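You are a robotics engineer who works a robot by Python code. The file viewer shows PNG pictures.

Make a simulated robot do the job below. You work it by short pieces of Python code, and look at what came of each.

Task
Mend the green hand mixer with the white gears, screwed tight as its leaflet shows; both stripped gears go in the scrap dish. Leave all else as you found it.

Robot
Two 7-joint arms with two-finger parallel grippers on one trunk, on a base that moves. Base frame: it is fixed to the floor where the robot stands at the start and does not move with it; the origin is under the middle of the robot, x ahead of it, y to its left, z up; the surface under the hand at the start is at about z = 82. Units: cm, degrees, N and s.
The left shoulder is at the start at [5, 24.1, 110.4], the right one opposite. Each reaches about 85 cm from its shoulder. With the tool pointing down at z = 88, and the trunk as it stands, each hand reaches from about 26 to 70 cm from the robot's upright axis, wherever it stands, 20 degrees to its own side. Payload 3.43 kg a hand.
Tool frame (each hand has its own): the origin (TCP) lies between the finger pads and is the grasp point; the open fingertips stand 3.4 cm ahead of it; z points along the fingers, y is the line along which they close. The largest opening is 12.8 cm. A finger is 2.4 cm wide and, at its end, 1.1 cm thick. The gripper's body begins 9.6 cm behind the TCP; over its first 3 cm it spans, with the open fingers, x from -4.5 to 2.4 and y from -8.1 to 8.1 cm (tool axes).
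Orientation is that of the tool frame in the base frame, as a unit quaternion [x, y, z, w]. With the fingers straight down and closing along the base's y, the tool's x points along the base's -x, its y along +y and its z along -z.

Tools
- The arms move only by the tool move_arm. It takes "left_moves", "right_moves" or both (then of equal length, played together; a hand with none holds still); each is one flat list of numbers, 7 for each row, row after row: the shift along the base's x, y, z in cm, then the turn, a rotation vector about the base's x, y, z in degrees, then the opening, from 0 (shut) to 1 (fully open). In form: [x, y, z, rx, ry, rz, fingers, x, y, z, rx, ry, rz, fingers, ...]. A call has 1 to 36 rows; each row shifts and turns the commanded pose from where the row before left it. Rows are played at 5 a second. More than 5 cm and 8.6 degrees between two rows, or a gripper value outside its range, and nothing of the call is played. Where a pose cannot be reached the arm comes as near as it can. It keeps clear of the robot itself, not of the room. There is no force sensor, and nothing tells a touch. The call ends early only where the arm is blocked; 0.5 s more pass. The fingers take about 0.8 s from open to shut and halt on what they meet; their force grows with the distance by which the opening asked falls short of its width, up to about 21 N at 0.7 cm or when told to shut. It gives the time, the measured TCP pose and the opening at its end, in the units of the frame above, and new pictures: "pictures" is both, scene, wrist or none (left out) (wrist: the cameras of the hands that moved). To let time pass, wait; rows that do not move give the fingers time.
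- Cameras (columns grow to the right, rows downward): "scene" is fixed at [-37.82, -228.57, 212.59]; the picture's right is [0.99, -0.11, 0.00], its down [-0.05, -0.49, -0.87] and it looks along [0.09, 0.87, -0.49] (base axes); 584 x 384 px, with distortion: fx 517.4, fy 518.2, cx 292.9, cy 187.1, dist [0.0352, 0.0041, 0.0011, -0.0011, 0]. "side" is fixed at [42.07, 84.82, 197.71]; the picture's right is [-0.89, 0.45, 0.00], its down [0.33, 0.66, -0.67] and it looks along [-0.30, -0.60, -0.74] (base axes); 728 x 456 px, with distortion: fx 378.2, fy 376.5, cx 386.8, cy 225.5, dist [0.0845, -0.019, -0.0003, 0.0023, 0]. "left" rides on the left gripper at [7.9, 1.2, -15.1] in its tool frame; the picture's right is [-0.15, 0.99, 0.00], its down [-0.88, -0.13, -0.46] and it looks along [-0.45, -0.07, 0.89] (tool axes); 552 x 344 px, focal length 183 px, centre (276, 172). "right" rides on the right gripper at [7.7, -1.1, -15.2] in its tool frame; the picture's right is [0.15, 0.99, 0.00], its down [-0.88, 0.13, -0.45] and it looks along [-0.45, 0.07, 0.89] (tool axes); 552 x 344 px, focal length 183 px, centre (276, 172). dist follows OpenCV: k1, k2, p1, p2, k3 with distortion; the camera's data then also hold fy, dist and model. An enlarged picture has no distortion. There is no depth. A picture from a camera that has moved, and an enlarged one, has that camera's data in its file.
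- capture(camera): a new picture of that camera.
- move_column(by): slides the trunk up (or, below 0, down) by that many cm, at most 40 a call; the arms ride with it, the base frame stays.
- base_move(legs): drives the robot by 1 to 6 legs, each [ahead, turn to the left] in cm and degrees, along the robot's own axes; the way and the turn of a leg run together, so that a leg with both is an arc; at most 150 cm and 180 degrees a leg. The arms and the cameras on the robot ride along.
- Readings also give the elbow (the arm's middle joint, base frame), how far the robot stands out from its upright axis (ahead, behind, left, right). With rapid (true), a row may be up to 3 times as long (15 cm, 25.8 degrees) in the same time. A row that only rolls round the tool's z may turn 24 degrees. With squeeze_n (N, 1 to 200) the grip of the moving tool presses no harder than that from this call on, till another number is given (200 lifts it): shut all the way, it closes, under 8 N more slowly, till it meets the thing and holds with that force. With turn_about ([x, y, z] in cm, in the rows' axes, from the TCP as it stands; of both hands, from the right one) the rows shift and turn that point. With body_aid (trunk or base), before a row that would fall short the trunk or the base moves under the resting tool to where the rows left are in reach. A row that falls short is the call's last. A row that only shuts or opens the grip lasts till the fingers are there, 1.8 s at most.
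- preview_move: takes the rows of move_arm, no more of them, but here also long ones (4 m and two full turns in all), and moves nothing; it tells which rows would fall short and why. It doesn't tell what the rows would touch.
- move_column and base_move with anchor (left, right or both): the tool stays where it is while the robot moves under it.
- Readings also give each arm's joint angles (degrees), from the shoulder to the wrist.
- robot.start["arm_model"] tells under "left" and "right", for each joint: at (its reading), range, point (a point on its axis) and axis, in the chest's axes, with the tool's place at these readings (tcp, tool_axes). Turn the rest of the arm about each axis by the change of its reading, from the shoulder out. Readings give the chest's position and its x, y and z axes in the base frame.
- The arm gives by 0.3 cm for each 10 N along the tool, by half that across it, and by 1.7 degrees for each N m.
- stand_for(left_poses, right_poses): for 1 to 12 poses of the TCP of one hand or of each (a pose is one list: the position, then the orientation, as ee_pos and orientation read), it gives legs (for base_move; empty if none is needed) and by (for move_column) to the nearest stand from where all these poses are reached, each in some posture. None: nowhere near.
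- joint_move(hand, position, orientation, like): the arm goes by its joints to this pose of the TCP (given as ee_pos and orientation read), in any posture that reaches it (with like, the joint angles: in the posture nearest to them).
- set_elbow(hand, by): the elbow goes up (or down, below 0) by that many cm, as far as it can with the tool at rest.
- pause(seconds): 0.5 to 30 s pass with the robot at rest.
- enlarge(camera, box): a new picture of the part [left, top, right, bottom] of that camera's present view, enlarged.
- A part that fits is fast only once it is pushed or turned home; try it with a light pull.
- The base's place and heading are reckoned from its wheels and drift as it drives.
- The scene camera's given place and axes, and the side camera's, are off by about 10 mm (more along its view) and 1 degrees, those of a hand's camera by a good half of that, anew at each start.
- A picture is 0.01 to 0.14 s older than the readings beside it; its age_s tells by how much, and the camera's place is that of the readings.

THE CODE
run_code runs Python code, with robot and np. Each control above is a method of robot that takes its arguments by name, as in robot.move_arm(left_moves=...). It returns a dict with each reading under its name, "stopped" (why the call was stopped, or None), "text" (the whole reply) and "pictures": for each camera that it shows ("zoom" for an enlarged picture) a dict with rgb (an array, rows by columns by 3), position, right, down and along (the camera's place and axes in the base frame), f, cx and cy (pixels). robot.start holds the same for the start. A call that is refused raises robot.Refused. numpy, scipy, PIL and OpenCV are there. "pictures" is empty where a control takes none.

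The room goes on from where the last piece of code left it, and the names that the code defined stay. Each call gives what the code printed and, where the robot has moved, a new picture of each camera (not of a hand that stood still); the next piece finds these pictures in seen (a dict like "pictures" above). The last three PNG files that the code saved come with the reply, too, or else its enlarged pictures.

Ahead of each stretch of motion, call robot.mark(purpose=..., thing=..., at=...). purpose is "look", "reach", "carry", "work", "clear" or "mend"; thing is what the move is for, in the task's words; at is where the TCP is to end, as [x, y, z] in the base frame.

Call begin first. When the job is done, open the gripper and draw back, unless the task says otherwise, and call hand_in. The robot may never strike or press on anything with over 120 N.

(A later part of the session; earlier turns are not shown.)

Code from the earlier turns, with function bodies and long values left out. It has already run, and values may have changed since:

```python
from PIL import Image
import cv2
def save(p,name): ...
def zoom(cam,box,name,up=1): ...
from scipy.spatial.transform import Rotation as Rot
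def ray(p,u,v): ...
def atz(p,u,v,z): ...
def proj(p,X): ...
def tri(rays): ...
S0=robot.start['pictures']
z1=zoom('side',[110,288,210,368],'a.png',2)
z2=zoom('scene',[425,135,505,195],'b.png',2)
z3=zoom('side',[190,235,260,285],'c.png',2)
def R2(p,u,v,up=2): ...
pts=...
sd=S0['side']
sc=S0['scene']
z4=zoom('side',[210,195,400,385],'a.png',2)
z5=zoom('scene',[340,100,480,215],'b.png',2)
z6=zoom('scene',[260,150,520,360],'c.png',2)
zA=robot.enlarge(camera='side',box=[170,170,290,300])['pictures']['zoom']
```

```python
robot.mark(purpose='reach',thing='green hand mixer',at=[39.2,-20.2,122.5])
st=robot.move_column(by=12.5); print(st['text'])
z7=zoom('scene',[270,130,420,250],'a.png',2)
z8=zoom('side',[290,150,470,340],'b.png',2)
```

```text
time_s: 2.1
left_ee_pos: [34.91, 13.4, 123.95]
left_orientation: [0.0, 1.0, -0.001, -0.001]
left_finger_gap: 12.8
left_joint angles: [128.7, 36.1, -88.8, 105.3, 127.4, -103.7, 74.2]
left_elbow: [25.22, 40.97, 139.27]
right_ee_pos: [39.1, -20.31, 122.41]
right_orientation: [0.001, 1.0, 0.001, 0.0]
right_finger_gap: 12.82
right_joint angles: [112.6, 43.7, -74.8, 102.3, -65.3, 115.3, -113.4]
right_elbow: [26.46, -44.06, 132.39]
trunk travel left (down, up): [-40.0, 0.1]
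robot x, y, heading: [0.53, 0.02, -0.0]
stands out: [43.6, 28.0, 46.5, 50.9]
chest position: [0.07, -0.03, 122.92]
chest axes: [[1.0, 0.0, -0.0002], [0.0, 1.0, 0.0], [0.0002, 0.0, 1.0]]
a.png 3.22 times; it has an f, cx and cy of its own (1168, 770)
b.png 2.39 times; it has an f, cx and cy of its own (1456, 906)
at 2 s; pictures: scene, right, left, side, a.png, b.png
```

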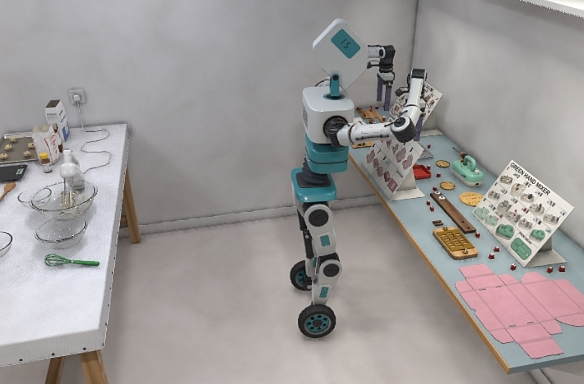

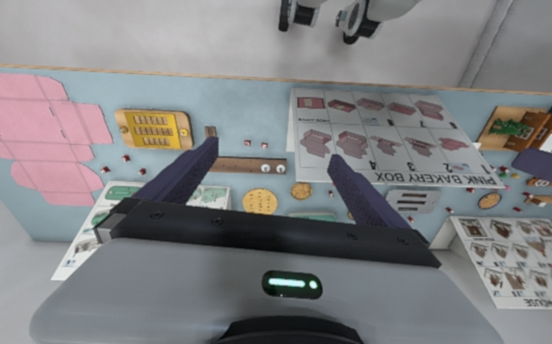

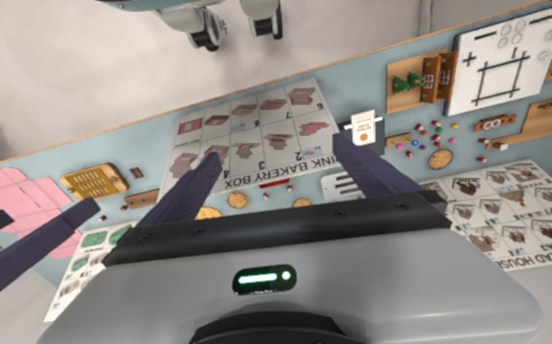

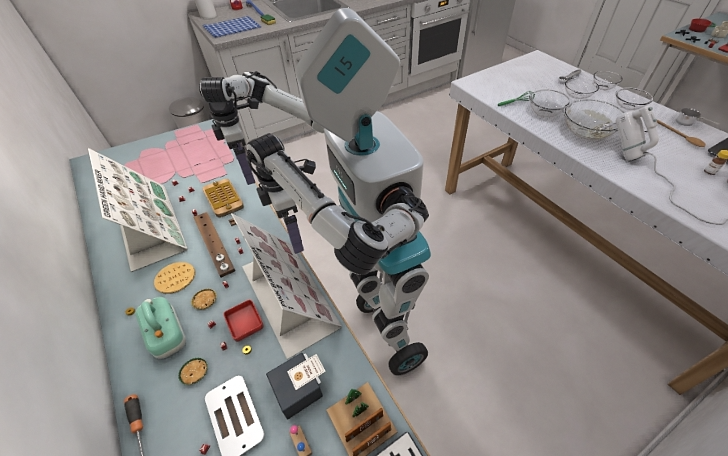

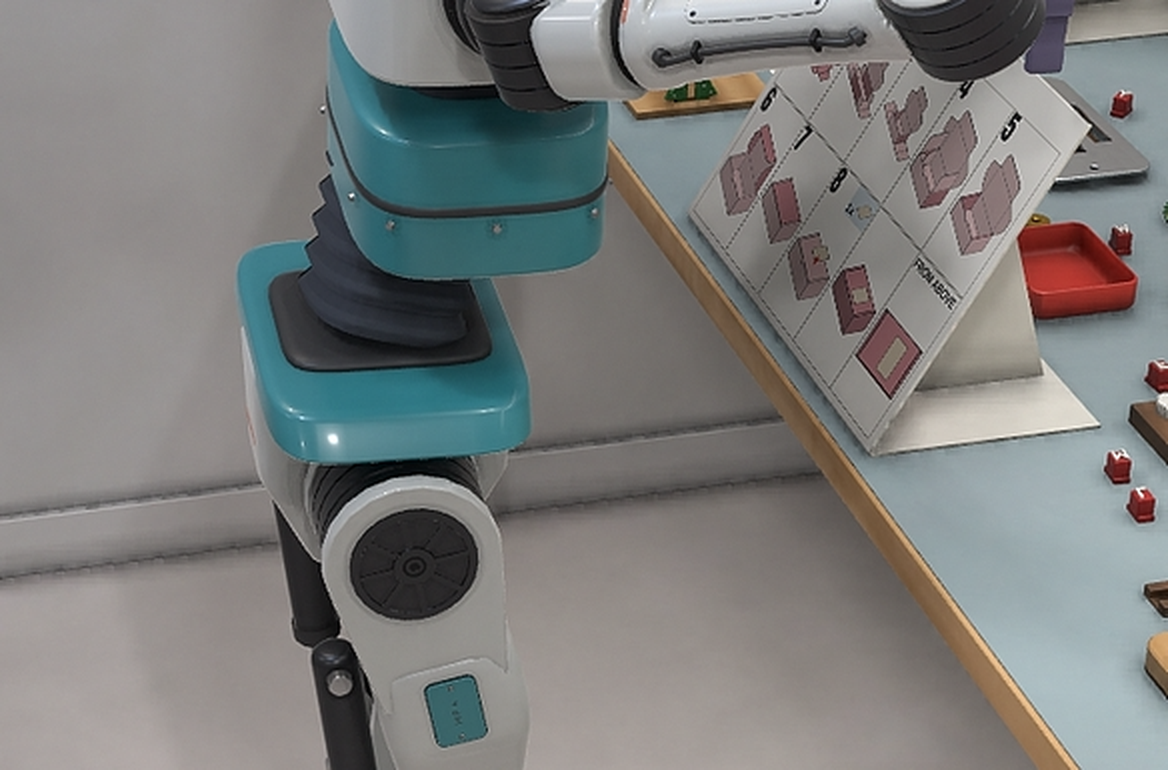

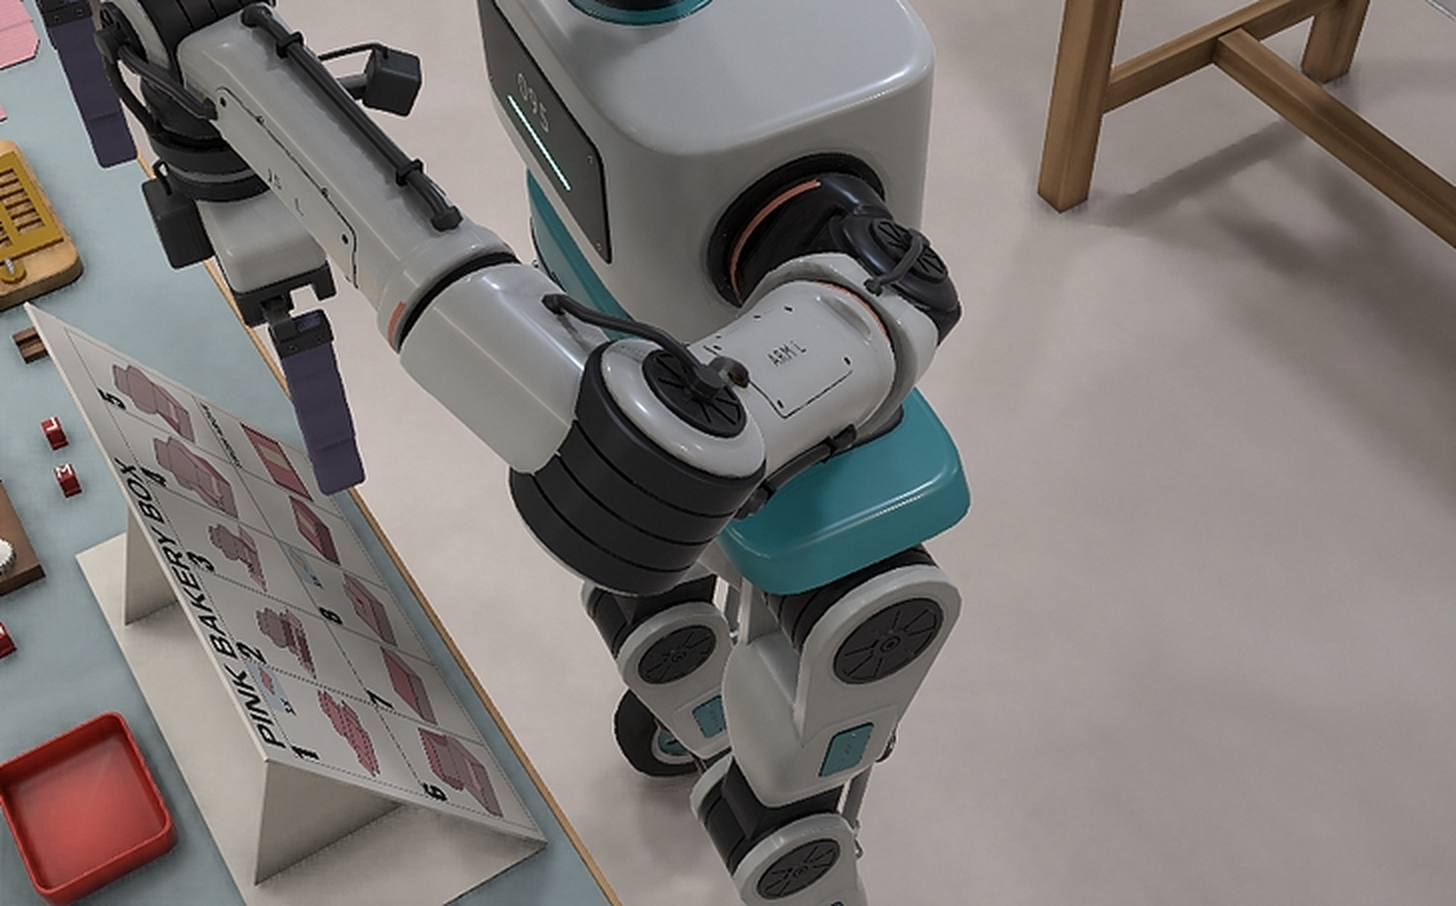

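```python
print('rivet front',*tri([R2(z7,611,180),R2(z8,536,264)]))
print('pink top right',*tri([R2(z7,1091,128),R2(z8,25,304)]))
print('pink bot left',*tri([R2(z7,689,220),R2(z8,546,845)]))
for n,(u,v) in dict(rivmid=(497,229),rivfront=(595,212),rivback=(391,226),waistbot=(590,262),hipfront=(529,410),hipback=(300,450),hipbotfront=(520,445)).items():
    o,d=R2(z7,u,v)
    print(n,[o+d*(y-o[1])/d[1] for y in (-18,-14,-10)])
for n,(u,v) in dict(hipfrontL=(735,560),hipbackL=(968,510)).items():
    o,d=R2(z8,u,v)
    print(n,[o+d*(y-o[1])/d[1] for y in (18,14,10)])
# table edge from right hand camera
pr=seen['right']
for (u,v) in [(5,67),(280,80),(545,94)]: print(atz(pr,u,v,82))
for (u,v) in [(293,88),(467,93),(297,180),(506,189)]: print(atz(pr,u,v,82.3),atz(pr,u,v,108.5))

AM=robot.start['arm_model']
def fk(h,q,full=False):
    m=AM[h]; R=np.eye(3); t=np.zeros(3); P=[];A=[]
    for i in range(7):
        p=R@np.array(m['point'][i])+t; a=R@np.array(m['axis'][i]); a/=np.linalg.norm(a)
        P.append(p);A.append(a)
        Ri=Rot.from_rotvec(a*np.radians(q[i]-m['at'][i])).as_matrix()
        R=Ri@R; t=Ri@(t-p)+p
    tcp=R@np.array(m['tcp'])+t; Rt=R@np.array(m['tool_axes']).T
    return (tcp,Rt,np.array(P),np.array(A)) if full else (tcp,Rt)
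for h in ('left','right'):
    m=AM[h];P=np.array(m['point']); print(np.linalg.norm(P[3]-P[1]),np.linalg.norm(P[5]-P[3]),np.linalg.norm(np.array(m['tcp'])-P[5]))
    q=list(m['at']);q[3]=2;_,_,P,_=fk(h,q,True);print('max',np.linalg.norm(P[5]-P[1]))
```

```text
rivet front [ 13.75  -8.71 103.02] [0.289, 0.289]
pink top right [ 48.13 -14.99 108.64] [0.458, 0.458]
pink bot left [28.51 24.62 82.2 ] [0.145, 0.145]
rivmid [array([  3.14, -18.  , 104.21]), array([  3.91, -14.  , 102.15]), array([  4.69, -10.  , 100.1 ])]
rivfront [array([ 10.25, -18.  , 105.19]), array([ 11.16, -14.  , 103.15]), array([ 12.08, -10.  , 101.11])]
rivback [array([ -4.58, -18.  , 104.88]), array([ -3.95, -14.  , 102.83]), array([ -3.32, -10.  , 100.79])]
waistbot [array([ 10.09, -18.  , 101.15]), array([ 11.  , -14.  ,  99.03]), array([ 11.91, -10.  ,  96.91])]
hipfront [array([  6.11, -18.  ,  88.99]), array([  6.94, -14.  ,  86.64]), array([  7.77, -10.  ,  84.29])]
hipback [array([-11.01, -18.  ,  86.64]), array([-10.51, -14.  ,  84.25]), array([-10.  , -10.  ,  81.85])]
hipbotfront [array([  5.55, -18.  ,  86.  ]), array([  6.37, -14.  ,  83.6 ]), array([  7.2, -10. ,  81.2])]
hipfrontL [array([10.65, 18.  , 96.53]), array([ 8.77, 14.  , 90.47]), array([ 6.89, 10.  , 84.42])]
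hipbackL [array([-8.55, 18.  , 91.04]), array([-11.58,  14.  ,  84.65]), array([-14.62,  10.  ,  78.27])]
[ 39.15 -92.61  82.  ]
[ 31.61 -20.27  82.  ]
[24.23 54.02 82.  ]
[ 33.03 -16.43  82.3 ] [ 32.24 -18.81 108.5 ]
[27.21 31.84 82.3 ] [ 29.17   6.63 108.5 ]
[61.49 -9.58 82.3 ] [ 47.24 -15.2  108.5 ]
[54.27 65.22 82.3 ] [ 43.43  24.21 108.5 ]
31.06639502742473 30.068245708720685 23.60001059321796
max 61.064404867920935
31.071314745275906 30.06649131508364 23.600016949146458
max 61.06747060263324
at 2 s; pictures: none, as the robot has not moved
```

```python
zs=zoom('side',[100,380,180,456],'a.png',2)
zt=zoom('scene',[445,138,485,168],'b.png',2)
def Rz(a): return Rot.from_euler('z',a,degrees=True).as_matrix()
def Rx(a): return Rot.from_euler('x',a,degrees=True).as_matrix()
def Ry(a): return Rot.from_euler('y',a,degrees=True).as_matrix()
def Rv(v): return Rot.from_rotvec(np.radians(v)).as_matrix()
RD=np.diag([-1.,1,-1])
def Q(R): return Rot.from_matrix(R).as_quat()
for L,Rr in [([[88,24,86]+list(Q(Rz(90)@RD))],None),(None,[[81.7,2.9,108]+list(Q(RD))])]:
    kw={}
    if L: kw['left_poses']=[[float(x) for x in L[0]]]
    if Rr: kw['right_poses']=[[float(x) for x in Rr[0]]]
    try:
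        r=robot.stand_for(**kw); print(r['text'])
    except Exception as e: print(e)
r=robot.preview_move(right_moves=[25,0,-10,0,0,0,1]); print(r)
```

```text
a.png 6.16 times; it has an f, cx and cy of its own (1456, 906)
b.png 12.91 times; it has an f, cx and cy of its own (1168, 770)
legs: [[0.0, 63.4], [16.77, 0.0], [0.0, -123.4]]
by: -20.0
legs: [[7.5, 0.0], [0.0, 90.0]]
by: 0.0
{'stopped': None, 'text': 'every row is in reach', 'every row is in reach': '', 'pictures': {}}
at 2 s; pictures: scene, side, a.png, b.png
```

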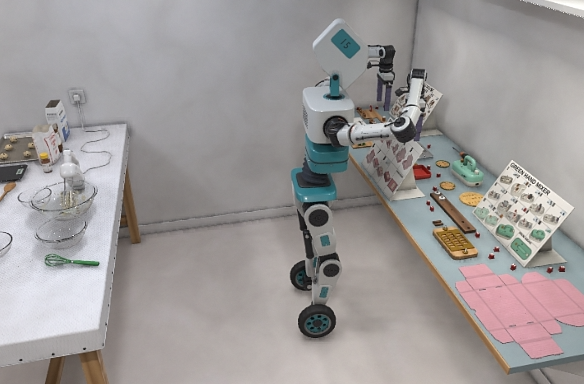

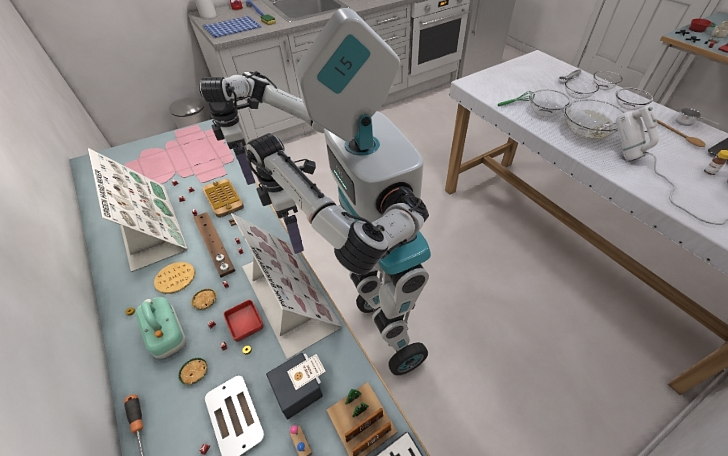

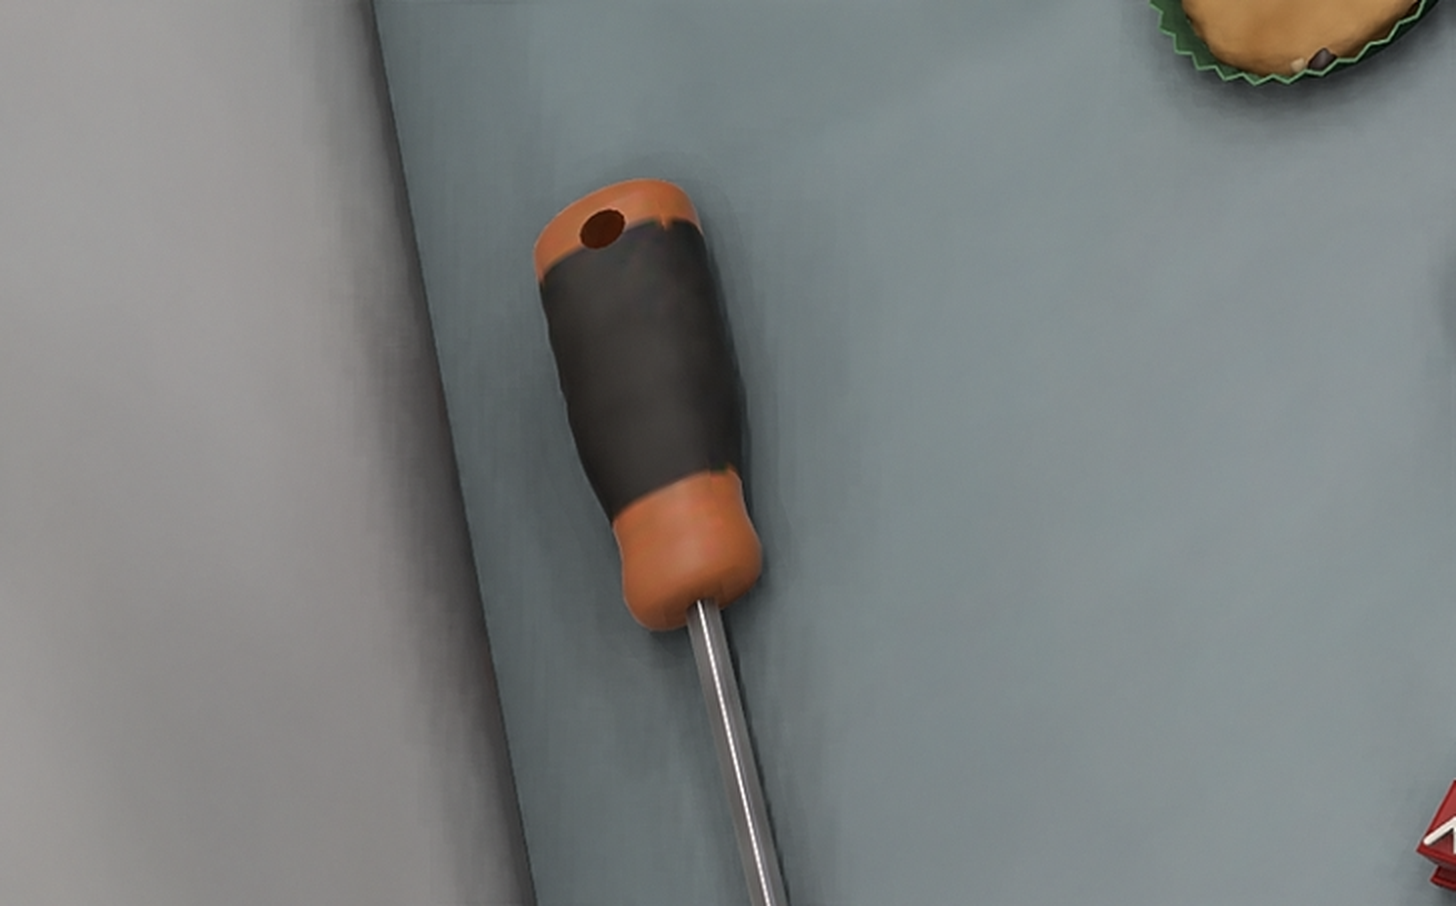

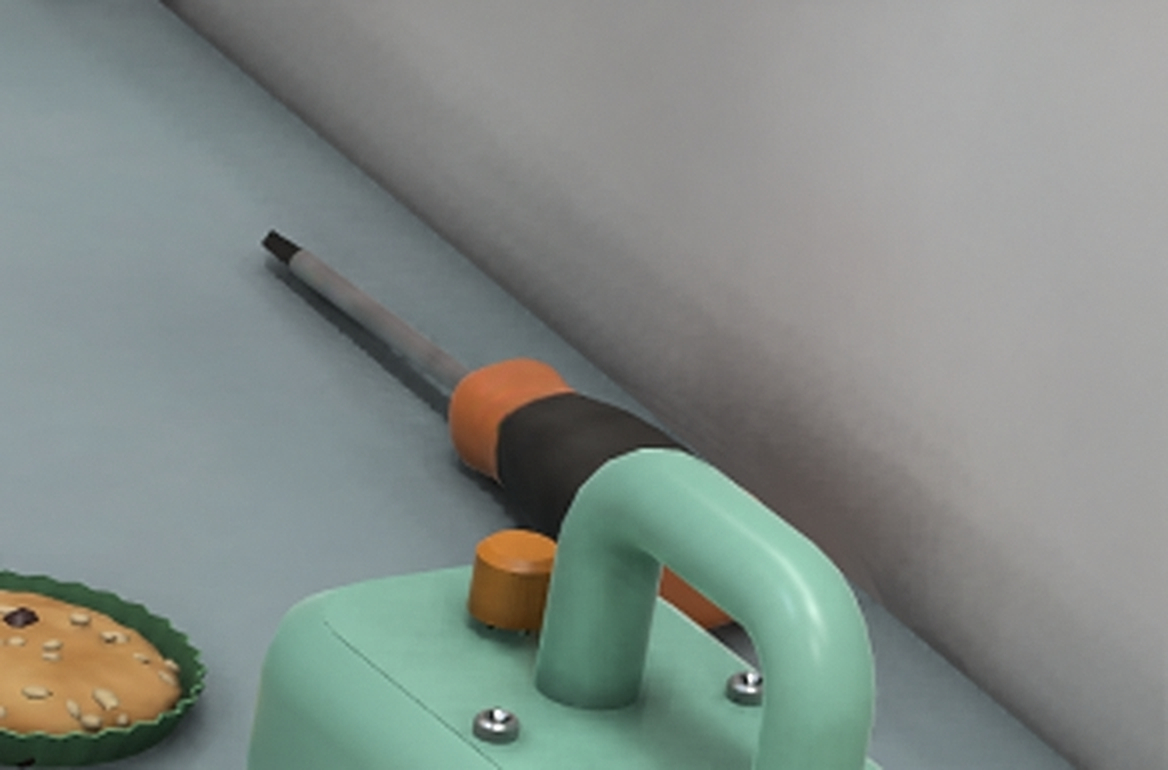

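```python
O=np.array([29.7,0,0]); TA=6.2
def uv(X): return Rz(-TA)@(np.array(X,float)-O)
def xy(U): return Rz(TA)@np.array(U,float)+O
for (u,v) in [(375,0),(540,905)]: print('back edge',uv(atz(zs,u/2,v/2,82.4)))
for (u,v) in [(165,0),(1075,770)]: print('back edge sc',uv(atz(zt,u/2,v/2,82.4)))
for n,(u,v) in dict(end=(622,225),hole=(602,228),blackfront=(678,505),front=(703,603),shaft=(770,905)).items(): print(n,uv(atz(zs,u/2,v/2,84.1)),atz(zs,u/2,v/2,84.1))
print('widths',[np.linalg.norm(np.cross(atz(zs,a/2,b/2,84.1)-atz(zs,c/2,d/2,84.1),[-0.13,0.99,0])) for a,b,c,d in [(537,265,697,215),(568,410,742,380),(618,535,742,490),(626,595,761,560)]])
print('tip',uv(atz(zt,268/2,240/2,83.5)))
zc=zoom('scene',[380,0,584,135],'a.png',2)
zd=zoom('side',[0,60,240,260],'b.png',2)
# gripper in its own camera
def cam_in_tool(p,pos,quat):
    R=Rot.from_quat(quat).as_matrix()
    q=dict(p); q['position']=R.T@(np.array(p['position'])-pos)
    for k in ('right','down','along'): q[k]=R.T@np.array(p[k])
    return q
ze=zoom('right',[60,120,490,344],'c.png',2)
ct=cam_in_tool(ze,np.array(st['right_ee_pos']),st['right_orientation']); print({k:v for k,v in ct.items() if k!='rgb'})
```

```text
back edge [65.46  2.22 82.4 ]
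back edge [65.24 25.77 82.4 ]
back edge sc [65.59 46.86 82.4 ]
back edge sc [65.49  5.43 82.4 ]
end [60.67 12.35 84.1 ] [88.68 18.83 84.1 ]
hole [61.08 12.17 84.1 ] [89.1 18.7 84.1]
blackfront [60.66 19.64 84.1 ] [87.88 26.08 84.1 ]
front [60.55 22.13 84.1 ] [87.51 28.54 84.1 ]
shaft [60.43 29.29 84.1 ] [86.61 35.64 84.1 ]
widths [np.float64(3.333290718518917), np.float64(3.442641502686426), np.float64(2.5155170315309316), np.float64(2.655550371254446)]
tip [60.18 31.64 83.5 ]
a.png 2.86 times; it has an f, cx and cy of its own (1168, 770)
b.png 2.31 times; it has an f, cx and cy of its own (1456, 906)
c.png 1.28 times; it has an f, cx and cy of its own (1104, 688)
{'position': array([  7.74,  -1.14, -15.28]), 'right': array([0.15, 0.99, 0.  ]), 'down': array([-0.88,  0.13, -0.46]), 'along': array([-0.45,  0.07,  0.89]), 'f': 234.6, 'cx': 277.3, 'cy': 123.2, 'age_s': 0.035}
at 2 s; pictures: a.png, b.png, c.png
```

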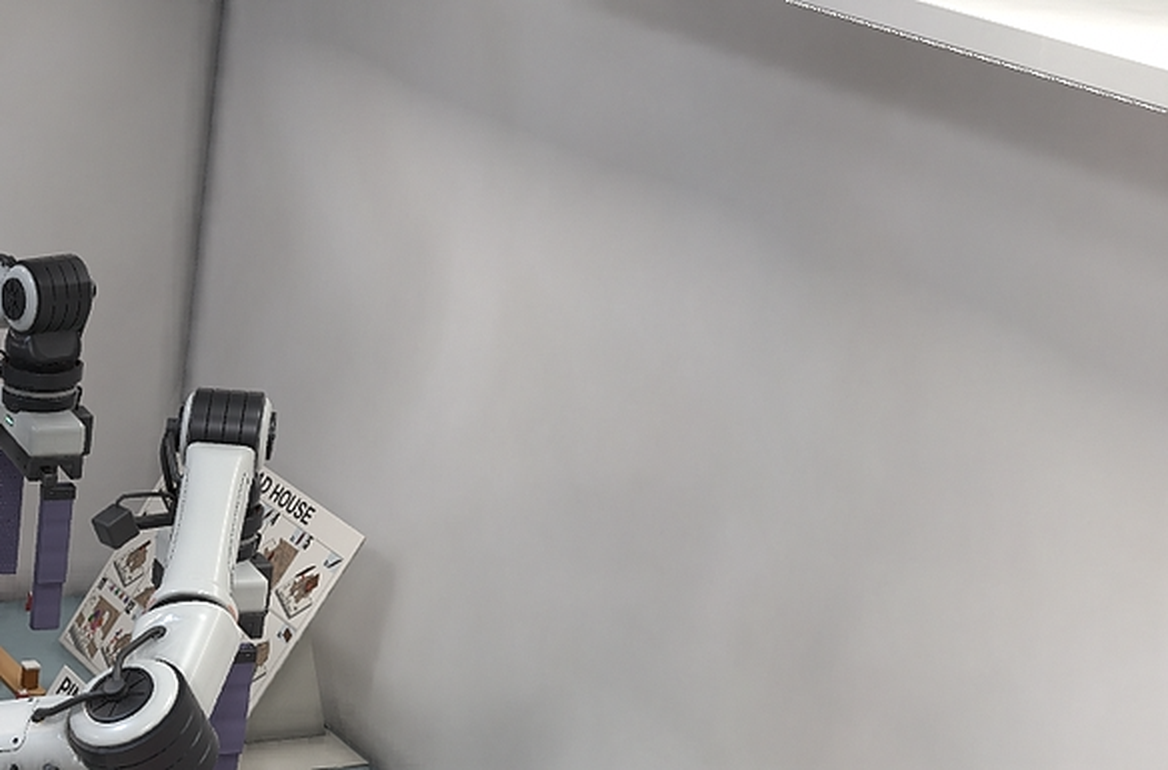

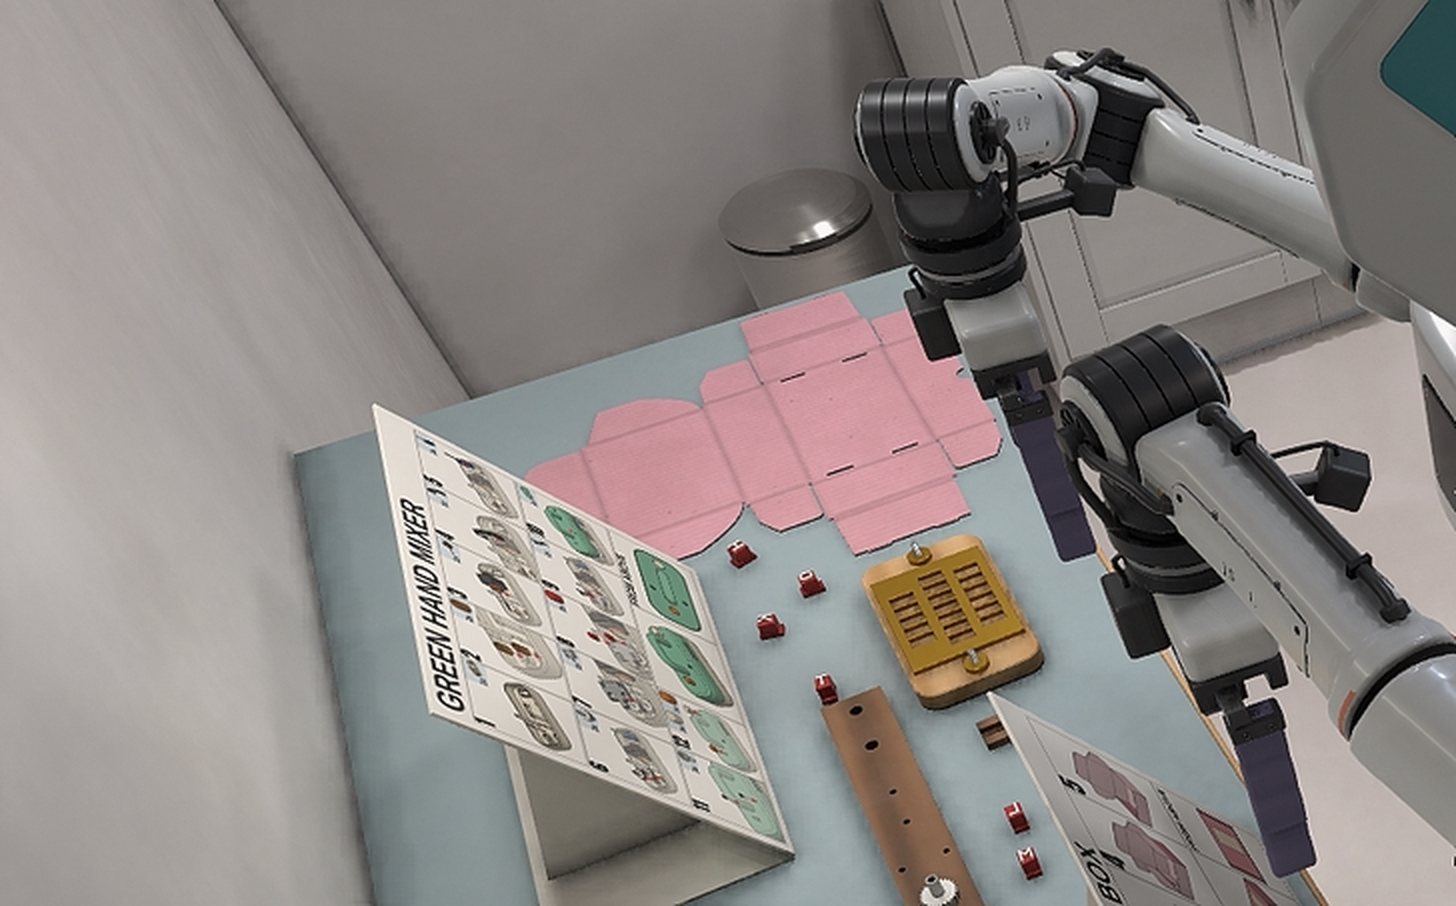

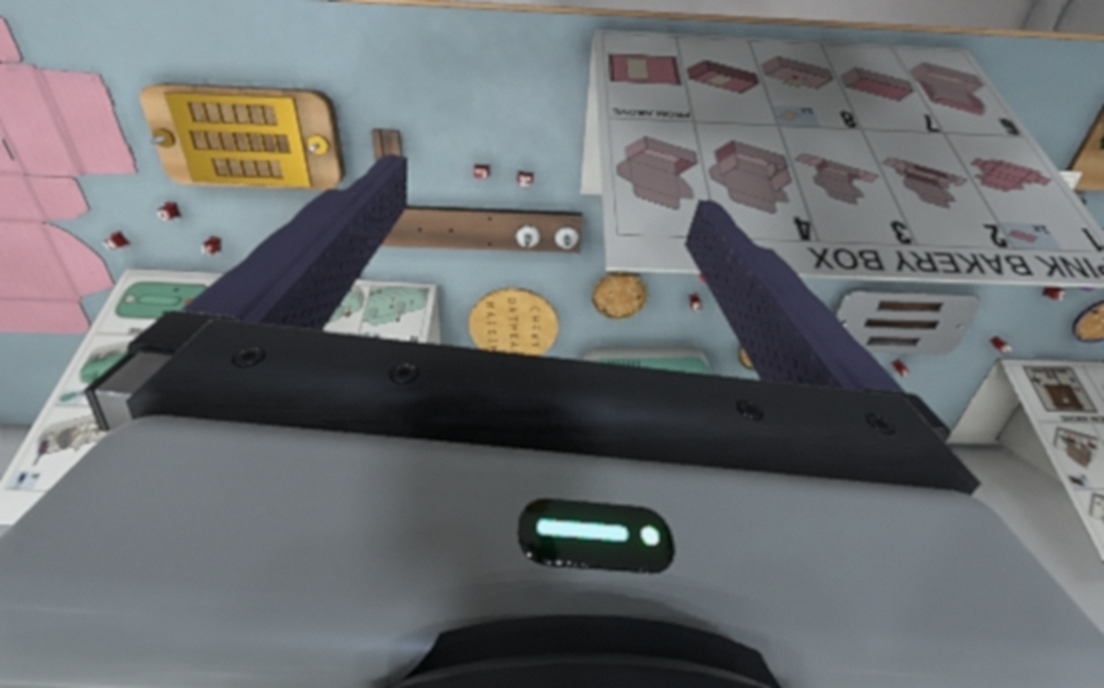

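```python
def atx(p,u,v,x,i=0):
    o,d=ray(p,u,v); return o+d*(x-o[i])/d[i]
for (u,v) in [(207,318),(907,393),(135,417),(978,488),(165,313),(85,392),(5,550),(150,417)]: print((u,v),atx(ct,u/2,v/2,2.4))
for (u,v) in [(406,157),(385,156),(700,202),(718,203),(407,205),(686,243)]: print((u,v),atx(ct,u/2,v/2,3.4,2))
# wall: corners of the room are vertical lines
def hdir(p,u,v):
    o,d=R2(p,u,v); return uv(o)[:2],(Rz(-TA)@d)[:2]
for p,u,v in [(zc,225,0),(zc,188,390),(zd,215,0),(zd,470,393)]:
    o,d=hdir(p,u,v); print([ (U,round(o[1]+d[1]*(U-o[0])/d[0],1)) for U in (65.5,67,70)])
print('far wall foot',uv(atz(sc,250,221,0)),uv(atz(sc,150,235,0)), 'table far end',uv(atz(zc,20/2,598/2,82)))
print('green top',uv(atz(zd,429/2,713/2,108.6)),uv(atz(zd,374/2,404/2,108.6)), uv(atz(zd,795/2,856/2,82.4)))
```

```text
(207, 318) [ 2.4  -6.11 -8.99]
(907, 393) [ 2.4   6.23 -8.79]
(135, 417) [  2.4   -5.7  -11.01]
(978, 488) [  2.4    5.96 -10.74]
(165, 313) [ 2.4  -6.77 -8.98]
(85, 392) [  2.4   -6.55 -10.71]
(5, 550) [  2.4   -5.65 -12.63]
(150, 417) [  2.4   -5.53 -10.99]
(406, 157) [ 1.42 -6.35  3.4 ]
(385, 156) [ 1.34 -7.19  3.4 ]
(700, 202) [1.29 6.07 3.4 ]
(718, 203) [1.36 6.84 3.4 ]
(407, 205) [-0.7  -6.29  3.4 ]
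(686, 243) [-0.7   6.02  3.4 ]
[(65.5, np.float64(111.2)), (67, np.float64(114.3)), (70, np.float64(120.7))]
[(65.5, np.float64(109.3)), (67, np.float64(112.4)), (70, np.float64(118.7))]
[(65.5, np.float64(-235.1)), (67, np.float64(-245.9)), (70, np.float64(-267.6))]
[(65.5, np.float64(-240.9)), (67, np.float64(-251.9)), (70, np.float64(-274.0))]
far wall foot [-52.8  106.76   0.  ] [-125.58  104.14    0.  ] table far end [ 46.88 111.22  82.  ]
green top [ 50.86 -36.66 108.6 ] [ 50.15 -78.97 108.6 ] [ 35.56 -36.56  82.4 ]
at 2 s; pictures: none, as the robot has not moved
```

```python
def projN(p,X):
    X=X-np.array(p['position']); c=np.stack([X@p['right'],X@p['down'],X@p['along']],-1)
    x=c[...,0]/c[...,2]; y=c[...,1]/c[...,2]
    if p.get('dist') is not None:
        k1,k2,p1,p2,k3=p['dist']; r2=x*x+y*y; s=1+k1*r2+k2*r2*r2
        x,y=x*s+2*p1*x*y+p2*(r2+2*x*x),y*s+p1*(r2+2*y*y)+2*p2*x*y
    return p['cx']+p['f']*x,p['cy']+p.get('fy',p['f'])*y
def ortho(ps,U0,U1,V0,V1,z,s=12,grid=5):
    us=np.arange(U1,U0,-1/s); vs=np.arange(V1,V0,-1/s)
    UU,VV=np.meshgrid(us,vs,indexing='ij')
    X=np.stack([UU,VV,np.full_like(UU,z)],-1)@Rz(TA).T+O
    out=np.zeros(UU.shape+(3,),np.uint8)
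    for p in ps:
        a,b=projN(p,X); im=np.asarray(p['rgb']).astype(np.uint8)
        w=cv2.remap(im,(a-.5).astype(np.float32),(b-.5).astype(np.float32),cv2.INTER_CUBIC)
        m=(a>1)&(b>1)&(a<im.shape[1]-1)&(b<im.shape[0]-1); out[m]=w[m]
    if grid:
        for U in range(int(np.ceil(U0/grid))*grid,int(U1)+1,grid):
            y=int((U1-U)*s); ov=out.copy(); cv2.line(ov,(0,y),(out.shape[1],y),(255,255,0),1); out=cv2.addWeighted(ov,.3,out,.7,0); cv2.putText(out,str(U),(2,y-2),0,.45,(255,255,0),1)
        for V in range(int(np.ceil(V0/grid))*grid,int(V1)+1,grid):
            x=int((V1-V)*s); ov=out.copy(); cv2.line(ov,(x,0),(x,out.shape[0]),(255,255,0),1); out=cv2.addWeighted(ov,.3,out,.7,0); cv2.putText(out,str(V),(x+2,12),0,.45,(255,255,0),1)
    return out
def E(cam,box): return robot.enlarge(camera=cam,box=[int(round(b)) for b in box])['pictures']['zoom']
tiles=[E('side',b) for b in ([60,150,300,300],[60,280,300,430],[100,330,340,456])]
Image.fromarray(ortho([seen['side']]+tiles,-3,68,-70,50,82.4)).save('a.png')
```

```text
at 2 s; pictures: a.png
```

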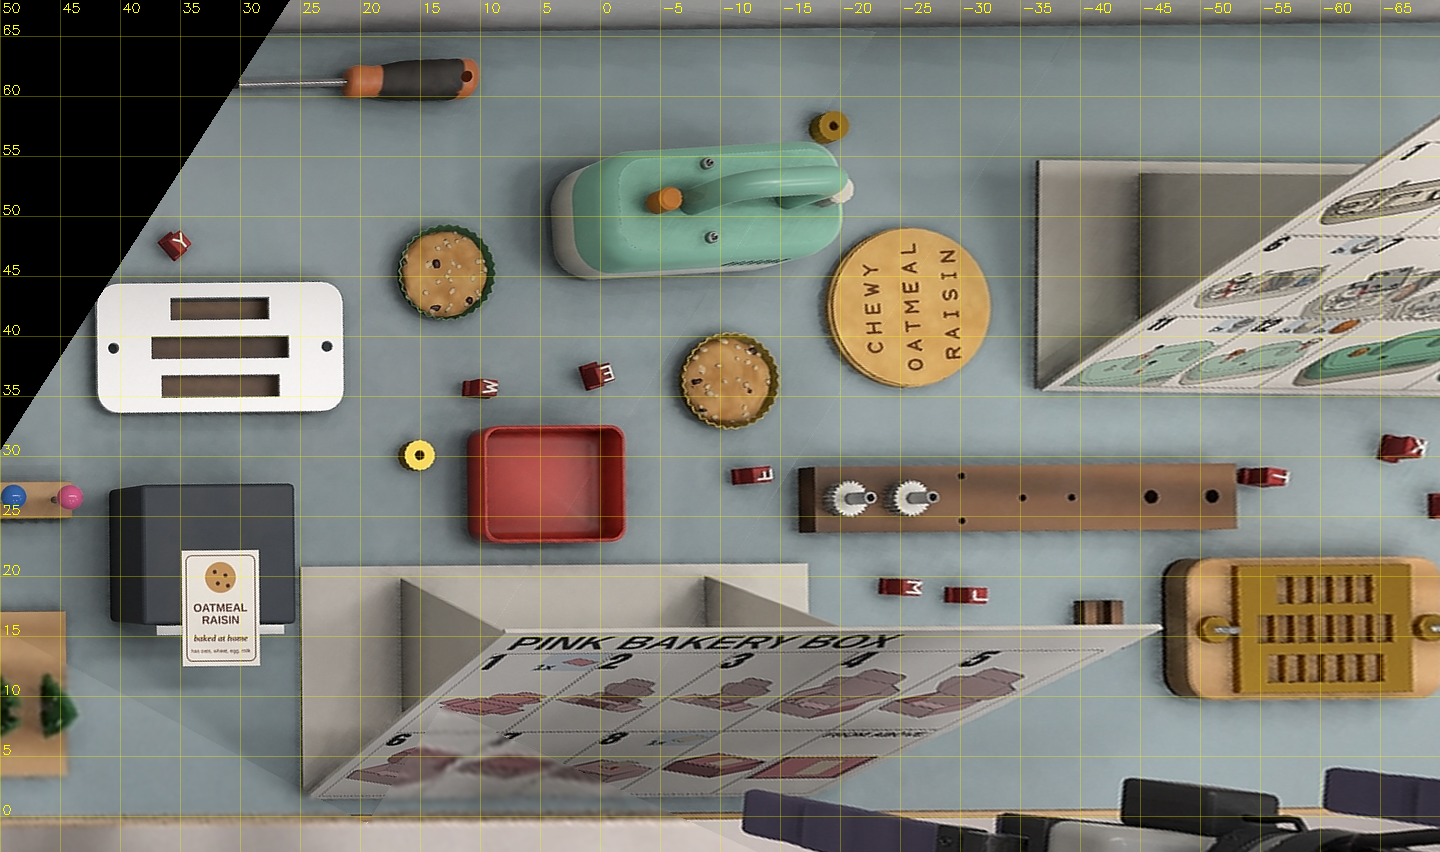

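```python
robot.mark(purpose='reach',thing='screwdriver',at=[88.2,23.5,87])
st=robot.base_move(legs=[[9,18],[7.6,-28]]); print(st['text'])
x,y,hd=st['robot x, y, heading']; print(uv([x,y,0]),hd-TA)
z9=zoom('scene',[300,120,450,240],'a.png',2)
```

```text
time_s: 8.9
left_ee_pos: [51.0, 12.54, 124.07]
left_orientation: [0.042, 0.999, -0.001, -0.001]
left_finger_gap: 12.8
left_joint angles: [128.7, 36.0, -88.8, 105.3, 127.4, -103.7, 74.2]
left_elbow: [43.87, 40.58, 139.18]
right_ee_pos: [52.29, -21.35, 122.55]
right_orientation: [0.042, 0.999, 0.0, 0.001]
right_finger_gap: 12.82
right_joint angles: [112.6, 43.6, -74.7, 102.2, -65.3, 115.3, -113.4]
right_elbow: [38.34, -44.09, 132.59]
trunk travel left (down, up): [-40.0, 0.1]
robot x, y, heading: [14.88, 2.29, -4.7]
stands out: [43.6, 28.0, 46.5, 50.9]
chest position: [15.22, 2.17, 122.79]
chest axes: [[0.9964, -0.0853, 0.0], [0.0853, 0.9964, 0.0], [0.0, 0.0, 1.0]]
stopped in leg 2: the robot was blocked (the scanner: something stands in the base's way); the commanded pose is now the measured one
[-14.49   3.88   0.  ] -10.9
a.png 3.22 times; it has an f, cx and cy of its own (1168, 770)
at 9 s; pictures: scene, right, left, side, a.png
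```

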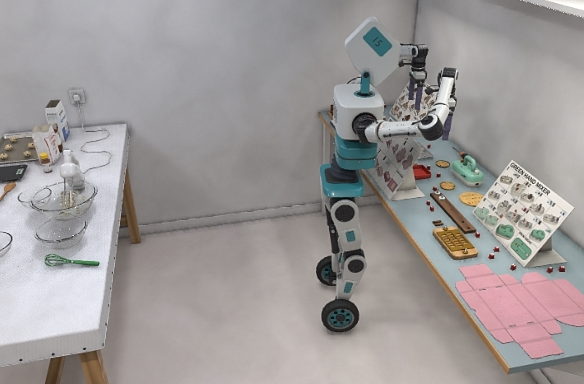

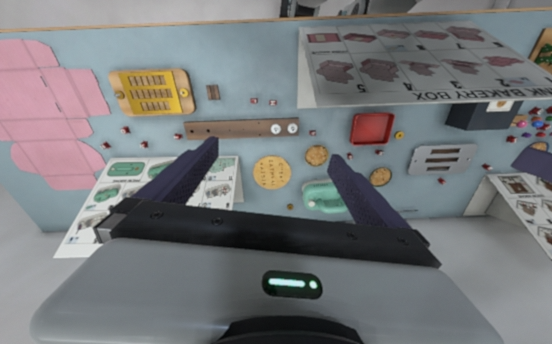

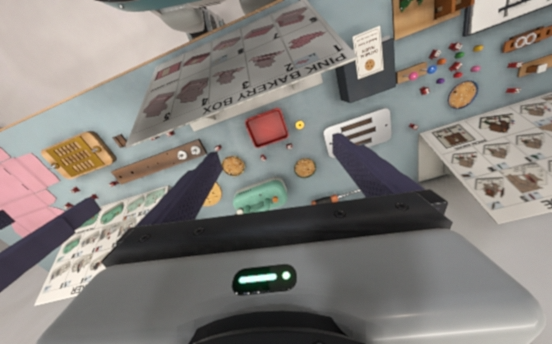

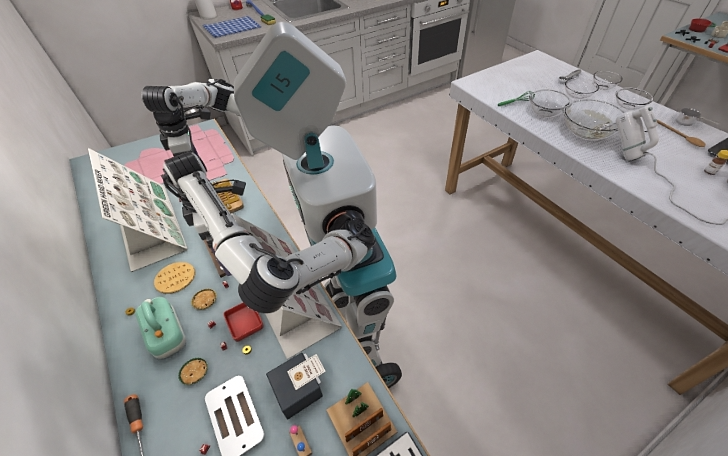

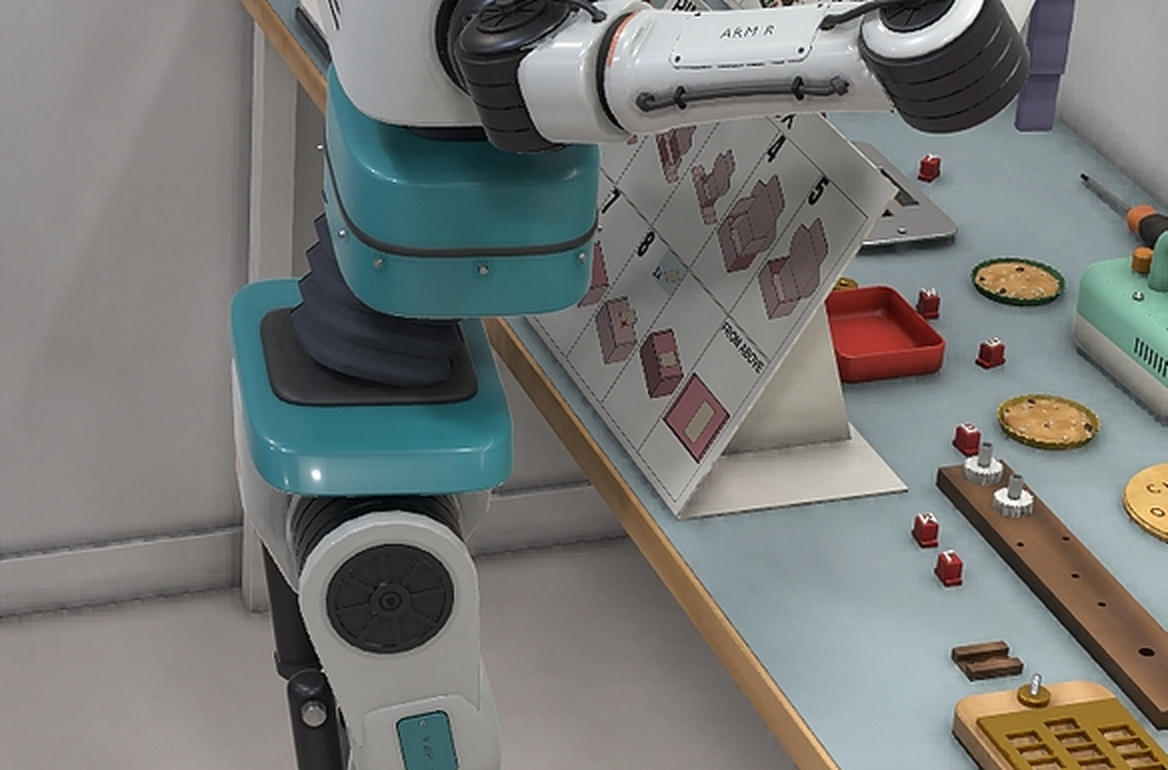

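```python
print(st['left_ee_pos'],st['left_orientation'],seen['left']['position'].tolist(),seen['left']['right'].tolist())
lib=r'''
import numpy as np, cv2, pickle
from PIL import Image
from scipy.spatial.transform import Rotation as Rot
def rv(R): return np.degrees(Rot.from_matrix(R).as_rotvec())
def pose(h):
    return np.array(st[h+'_ee_pos'],float),Rot.from_quat(st[h+'_orientation']).as_matrix()
GRIP={'left':1.0,'right':1.0}
def plan(p0,R0,g0,wps,blend=3.0,acc=1.6):
    """wps: dicts p,R,g,v(cm/row),w(deg/row),b(blend cm). returns rows (n,7)"""
    K=[(np.array(p0,float),R0,g0)];V=[];W=[];B=[]
    for w in wps:
        K.append((np.array(w.get('p',K[-1][0]),float),w.get('R',K[-1][1]),w.get('g',K[-1][2])))
        V.append(w.get('v',4.2));W.append(w.get('w',8.0));B.append(w.get('b',blend))
    n=len(wps); D=[]
    for i in range(n):
        D.append(np.r_[K[i+1][0]-K[i][0],rv(K[i+1][1]@K[i][1].T),K[i+1][2]-K[i][2]])
    Ln=[max(np.linalg.norm(d[:3]),np.linalg.norm(d[3:6])*0.5,1e-3) for d in D]
    S=np.r_[0,np.cumsum(Ln)]
    bl=[0]+[min(B[i],Ln[i]*0.5,Ln[i+1]*0.5) for i in range(n-1)]+[0]
    ss=np.linspace(0,S[-1],1500)
    def ramp(x,b): return np.maximum(x,0) if b<1e-6 else np.where(x<-b,0,np.where(x>b,x,(x+b)**2/(4*b)))
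    F=np.array([(ramp(ss-S[i],bl[i])-ramp(ss-S[i+1],bl[i+1]))/Ln[i] for i in range(n)])
    dF=np.diff(F,axis=1)
    cost=np.array([max(np.linalg.norm(D[i][:3])/V[i],np.linalg.norm(D[i][3:6])/W[i],1e-4) for i in range(n)])
    ds=ss[1]-ss[0]; vm=ds/np.maximum((dF*cost[:,None]).sum(0),1e-9)
    v=vm.copy(); v0=np.sqrt(acc*ds)+0.3*min(1,acc); v[0]=min(v[0],v0); v[-1]=min(v[-1],v0)
    for k in range(1,len(v)): v[k]=min(v[k],np.sqrt(v[k-1]**2+2*acc*ds))
    for k in range(len(v)-2,-1,-1): v[k]=min(v[k],np.sqrt(v[k+1]**2+2*acc*ds))
    T=np.r_[0,np.cumsum(ds/v)]; N=max(1,int(np.ceil(T[-1]-1e-6)))
    rows=[];pp,RR=K[0][0],K[0][1]
    for k in range(1,N+1):
        f=[np.interp(T[-1]*k/N,T,F[i]) for i in range(n)]
        p=K[0][0]+sum(f[i]*D[i][:3] for i in range(n)); g=K[0][2]+sum(f[i]*D[i][6] for i in range(n)); R=K[0][1]
        for i in range(n): R=Rot.from_rotvec(np.radians(f[i]*D[i][3:6])).as_matrix()@R
        rows.append(np.r_[p-pp,rv(R@RR.T),min(1,max(0,g))]); pp,RR=p,R
    return np.array(rows)
def show(hs=('left','right')):
    for h in hs:
        p,R=pose(h); print(h,'uv',uv(p),'z',Rz(-TA)@R[:,2],'x',Rz(-TA)@R[:,0],'gap',st[h+'_finger_gap'],'q',st[h+'_joint angles'],'elb',uv(st[h+'_elbow']))
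    print('t',st['time_s'],'chest',uv(st['chest position']),'STOPPED: '+str(st['stopped']) if st['stopped'] else '')
def play(left=None,right=None,quiet=False,**kw):
    global st
    d={h:np.array(r,float).reshape(-1,7) for h,r in (('left',left),('right',right)) if r is not None}
    N=max(len(r) for r in d.values())
    for h in d:
        if len(d[h])<N: d[h]=np.vstack([d[h],np.tile(np.r_[np.zeros(6),d[h][-1,6]],(N-len(d[h]),1))])
    for a in range(0,N,36):
        args={h+'_moves':[round(float(x),4) for x in d[h][a:a+36].ravel()] for h in d}
        st=robot.move_arm(**args,pictures='none',**kw)
        for h in d: GRIP[h]=float(d[h][a:a+36][-1,6])
        if st['stopped'] or 'short' in st['text']:
            print('!!',st['text']); show(tuple(d)); raise RuntimeError('stopped')
    if not quiet: show(tuple(d))
def rows_for(h,wps,**kw):
    p,R=pose(h); return plan(p,R,GRIP[h],wps,**kw)
def go(h,wps,quiet=False,acc=1.6,**kw):
    play(**{h:rows_for(h,wps,acc=acc)},quiet=quiet,**kw)
def prev(h,rows):
    rows=np.array(rows)
    while len(rows)>36:
        out=[]
        for i in range(0,len(rows),2):
            c=rows[i:i+2]; R=np.eye(3)
            for r in c: R=Rv(r[3:6])@R
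            out.append(np.r_[c[:,:3].sum(0),rv(R),c[-1,6]])
        rows=np.array(out)
    print(robot.preview_move(**{h+'_moves':[float(x) for x in rows.ravel()]})['text'])
def grip(h,g,n=1,**kw): play(**{h:[[0,0,0,0,0,0,g]]*n},**kw)
def mark(purpose,thing,at): robot.mark(purpose=purpose,thing=thing,at=[round(float(x),1) for x in at])
def TR(yaw=0,tu=0,tv=0):
    """tool down; yaw about z (0: camera toward robot, 90: camera on -v); tu: fingers lean toward +u; tv: toward +v"""
    return Rz(TA)@Rx(tv)@Ry(-tu)@Rz(yaw)@RD
'''
open('/workdir/lib1.py','w').write(lib); exec(lib)
from scipy.optimize import least_squares
def chestT():
    return np.array(st['chest position'],float),np.array(st['chest axes'],float).T
def ik(h,p,R,q0=None,ez=None,chest=None):
    c,C=chest or chestT(); pc=C.T@(p-c); Rc=C.T@R
    q0=np.array(st[h+'_joint angles'] if q0 is None else q0,float); rg=np.array(AM[h]['range'])
    def f(q):
        t,Rt,P,A=fk(h,q,True)
        r=[t-pc,rv(Rt@Rc.T)*0.5,(q-q0)*0.002]
        if ez is not None: r.append([0.1*((C@P[3]+c)[2]-ez)])
        return np.concatenate(r)
    s=least_squares(f,np.clip(q0,rg[:,0]+.1,rg[:,1]-.1),bounds=(rg[:,0],rg[:,1]))
    t,Rt,P,A=fk(h,s.x,True)
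    return s.x,round(float(np.linalg.norm(t-pc)),2),uv(C@P[3]+c),round(float(np.linalg.norm(P[5]-P[1])),1)
def follow(h,rows,q0=None,p=None,R=None,chest=None,every=4):
    if p is None: p,R=pose(h)
    q=q0
    for i,r in enumerate(rows):
        p=p+r[:3];R=Rv(r[3:6])@R; q,e,el,d=ik(h,p,R,q,chest=chest)
        if i%every==0 or i==len(rows)-1: print(i,uv(p),np.round(q),e,el,d)
    return q
show()
G=xy([60.6,16.6,84.0])
for tu,tv in [(17,0),(20,0),(18,-12)]:
    Rg=TR(90,tu,tv); pg=G-2.9*Rg[:,2]
    rows=rows_for('left',[dict(p=pg-10*Rg[:,2],R=Rg,g=.4),dict(p=pg,v=2)])
    print(tu,tv,len(rows)); prev('left',rows); follow('left',rows,every=100)
```

```text
[51.0, 12.54, 124.07] [0.042, 0.999, -0.001, -0.001] [43.08, 14.43, 139.05] [0.2311, 0.973, -0.001]
left uv [ 22.53  10.17 124.07] z [-0. -0. -1.] x [-0.98  0.19  0.  ] gap 12.8 q [128.7, 36.0, -88.8, 105.3, 127.4, -103.7, 74.2] elb [ 18.47  38.81 139.18]
right uv [ 20.15 -23.66 122.55] z [ 0. -0. -1.] x [-0.98  0.19 -0.  ] gap 12.82 q [112.6, 43.6, -74.7, 102.2, -65.3, 115.3, -113.4] elb [  3.83 -44.77 132.59]
t 8.9 chest [-14.16   3.72 122.79] STOPPED: stopped in leg 2: the robot was blocked (the scanner: something stands in the base's way); the commanded pose is now the measured one
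17 0 20
every row is in reach
0 [ 23.34  10.32 123.42] [ 128.   37.  -90.  105.  126. -103.   75.] 0.0 [ 18.71  39.1  138.93] 40.2
19 [59.75 16.6  86.77] [  82.   16. -110.   31.   96.  -57.  119.] 0.0 [ 26.07  27.19 117.96] 59.8
20 0 20
every row is in reach
0 [ 23.32  10.32 123.41] [ 128.   37.  -90.  105.  126. -103.   75.] 0.0 [ 18.7   39.13 138.93] 40.2
19 [59.61 16.6  86.73] [  83.   20. -111.   40.   91.  -54.  126.] 0.0 [ 26.03  29.27 118.52] 58.7
18 -12 20
every row is in reach
0 [ 23.33  10.38 123.41] [ 128.   37.  -90.  105.  126. -103.   75.] 0.0 [ 18.7   39.22 138.85] 40.2
19 [59.7  17.17 86.7 ] [  81.   25. -106.   38.  104.  -50.  114.] 0.0 [ 25.57  31.84 117.77] 58.9
at 9 s; pictures: scene, side
```

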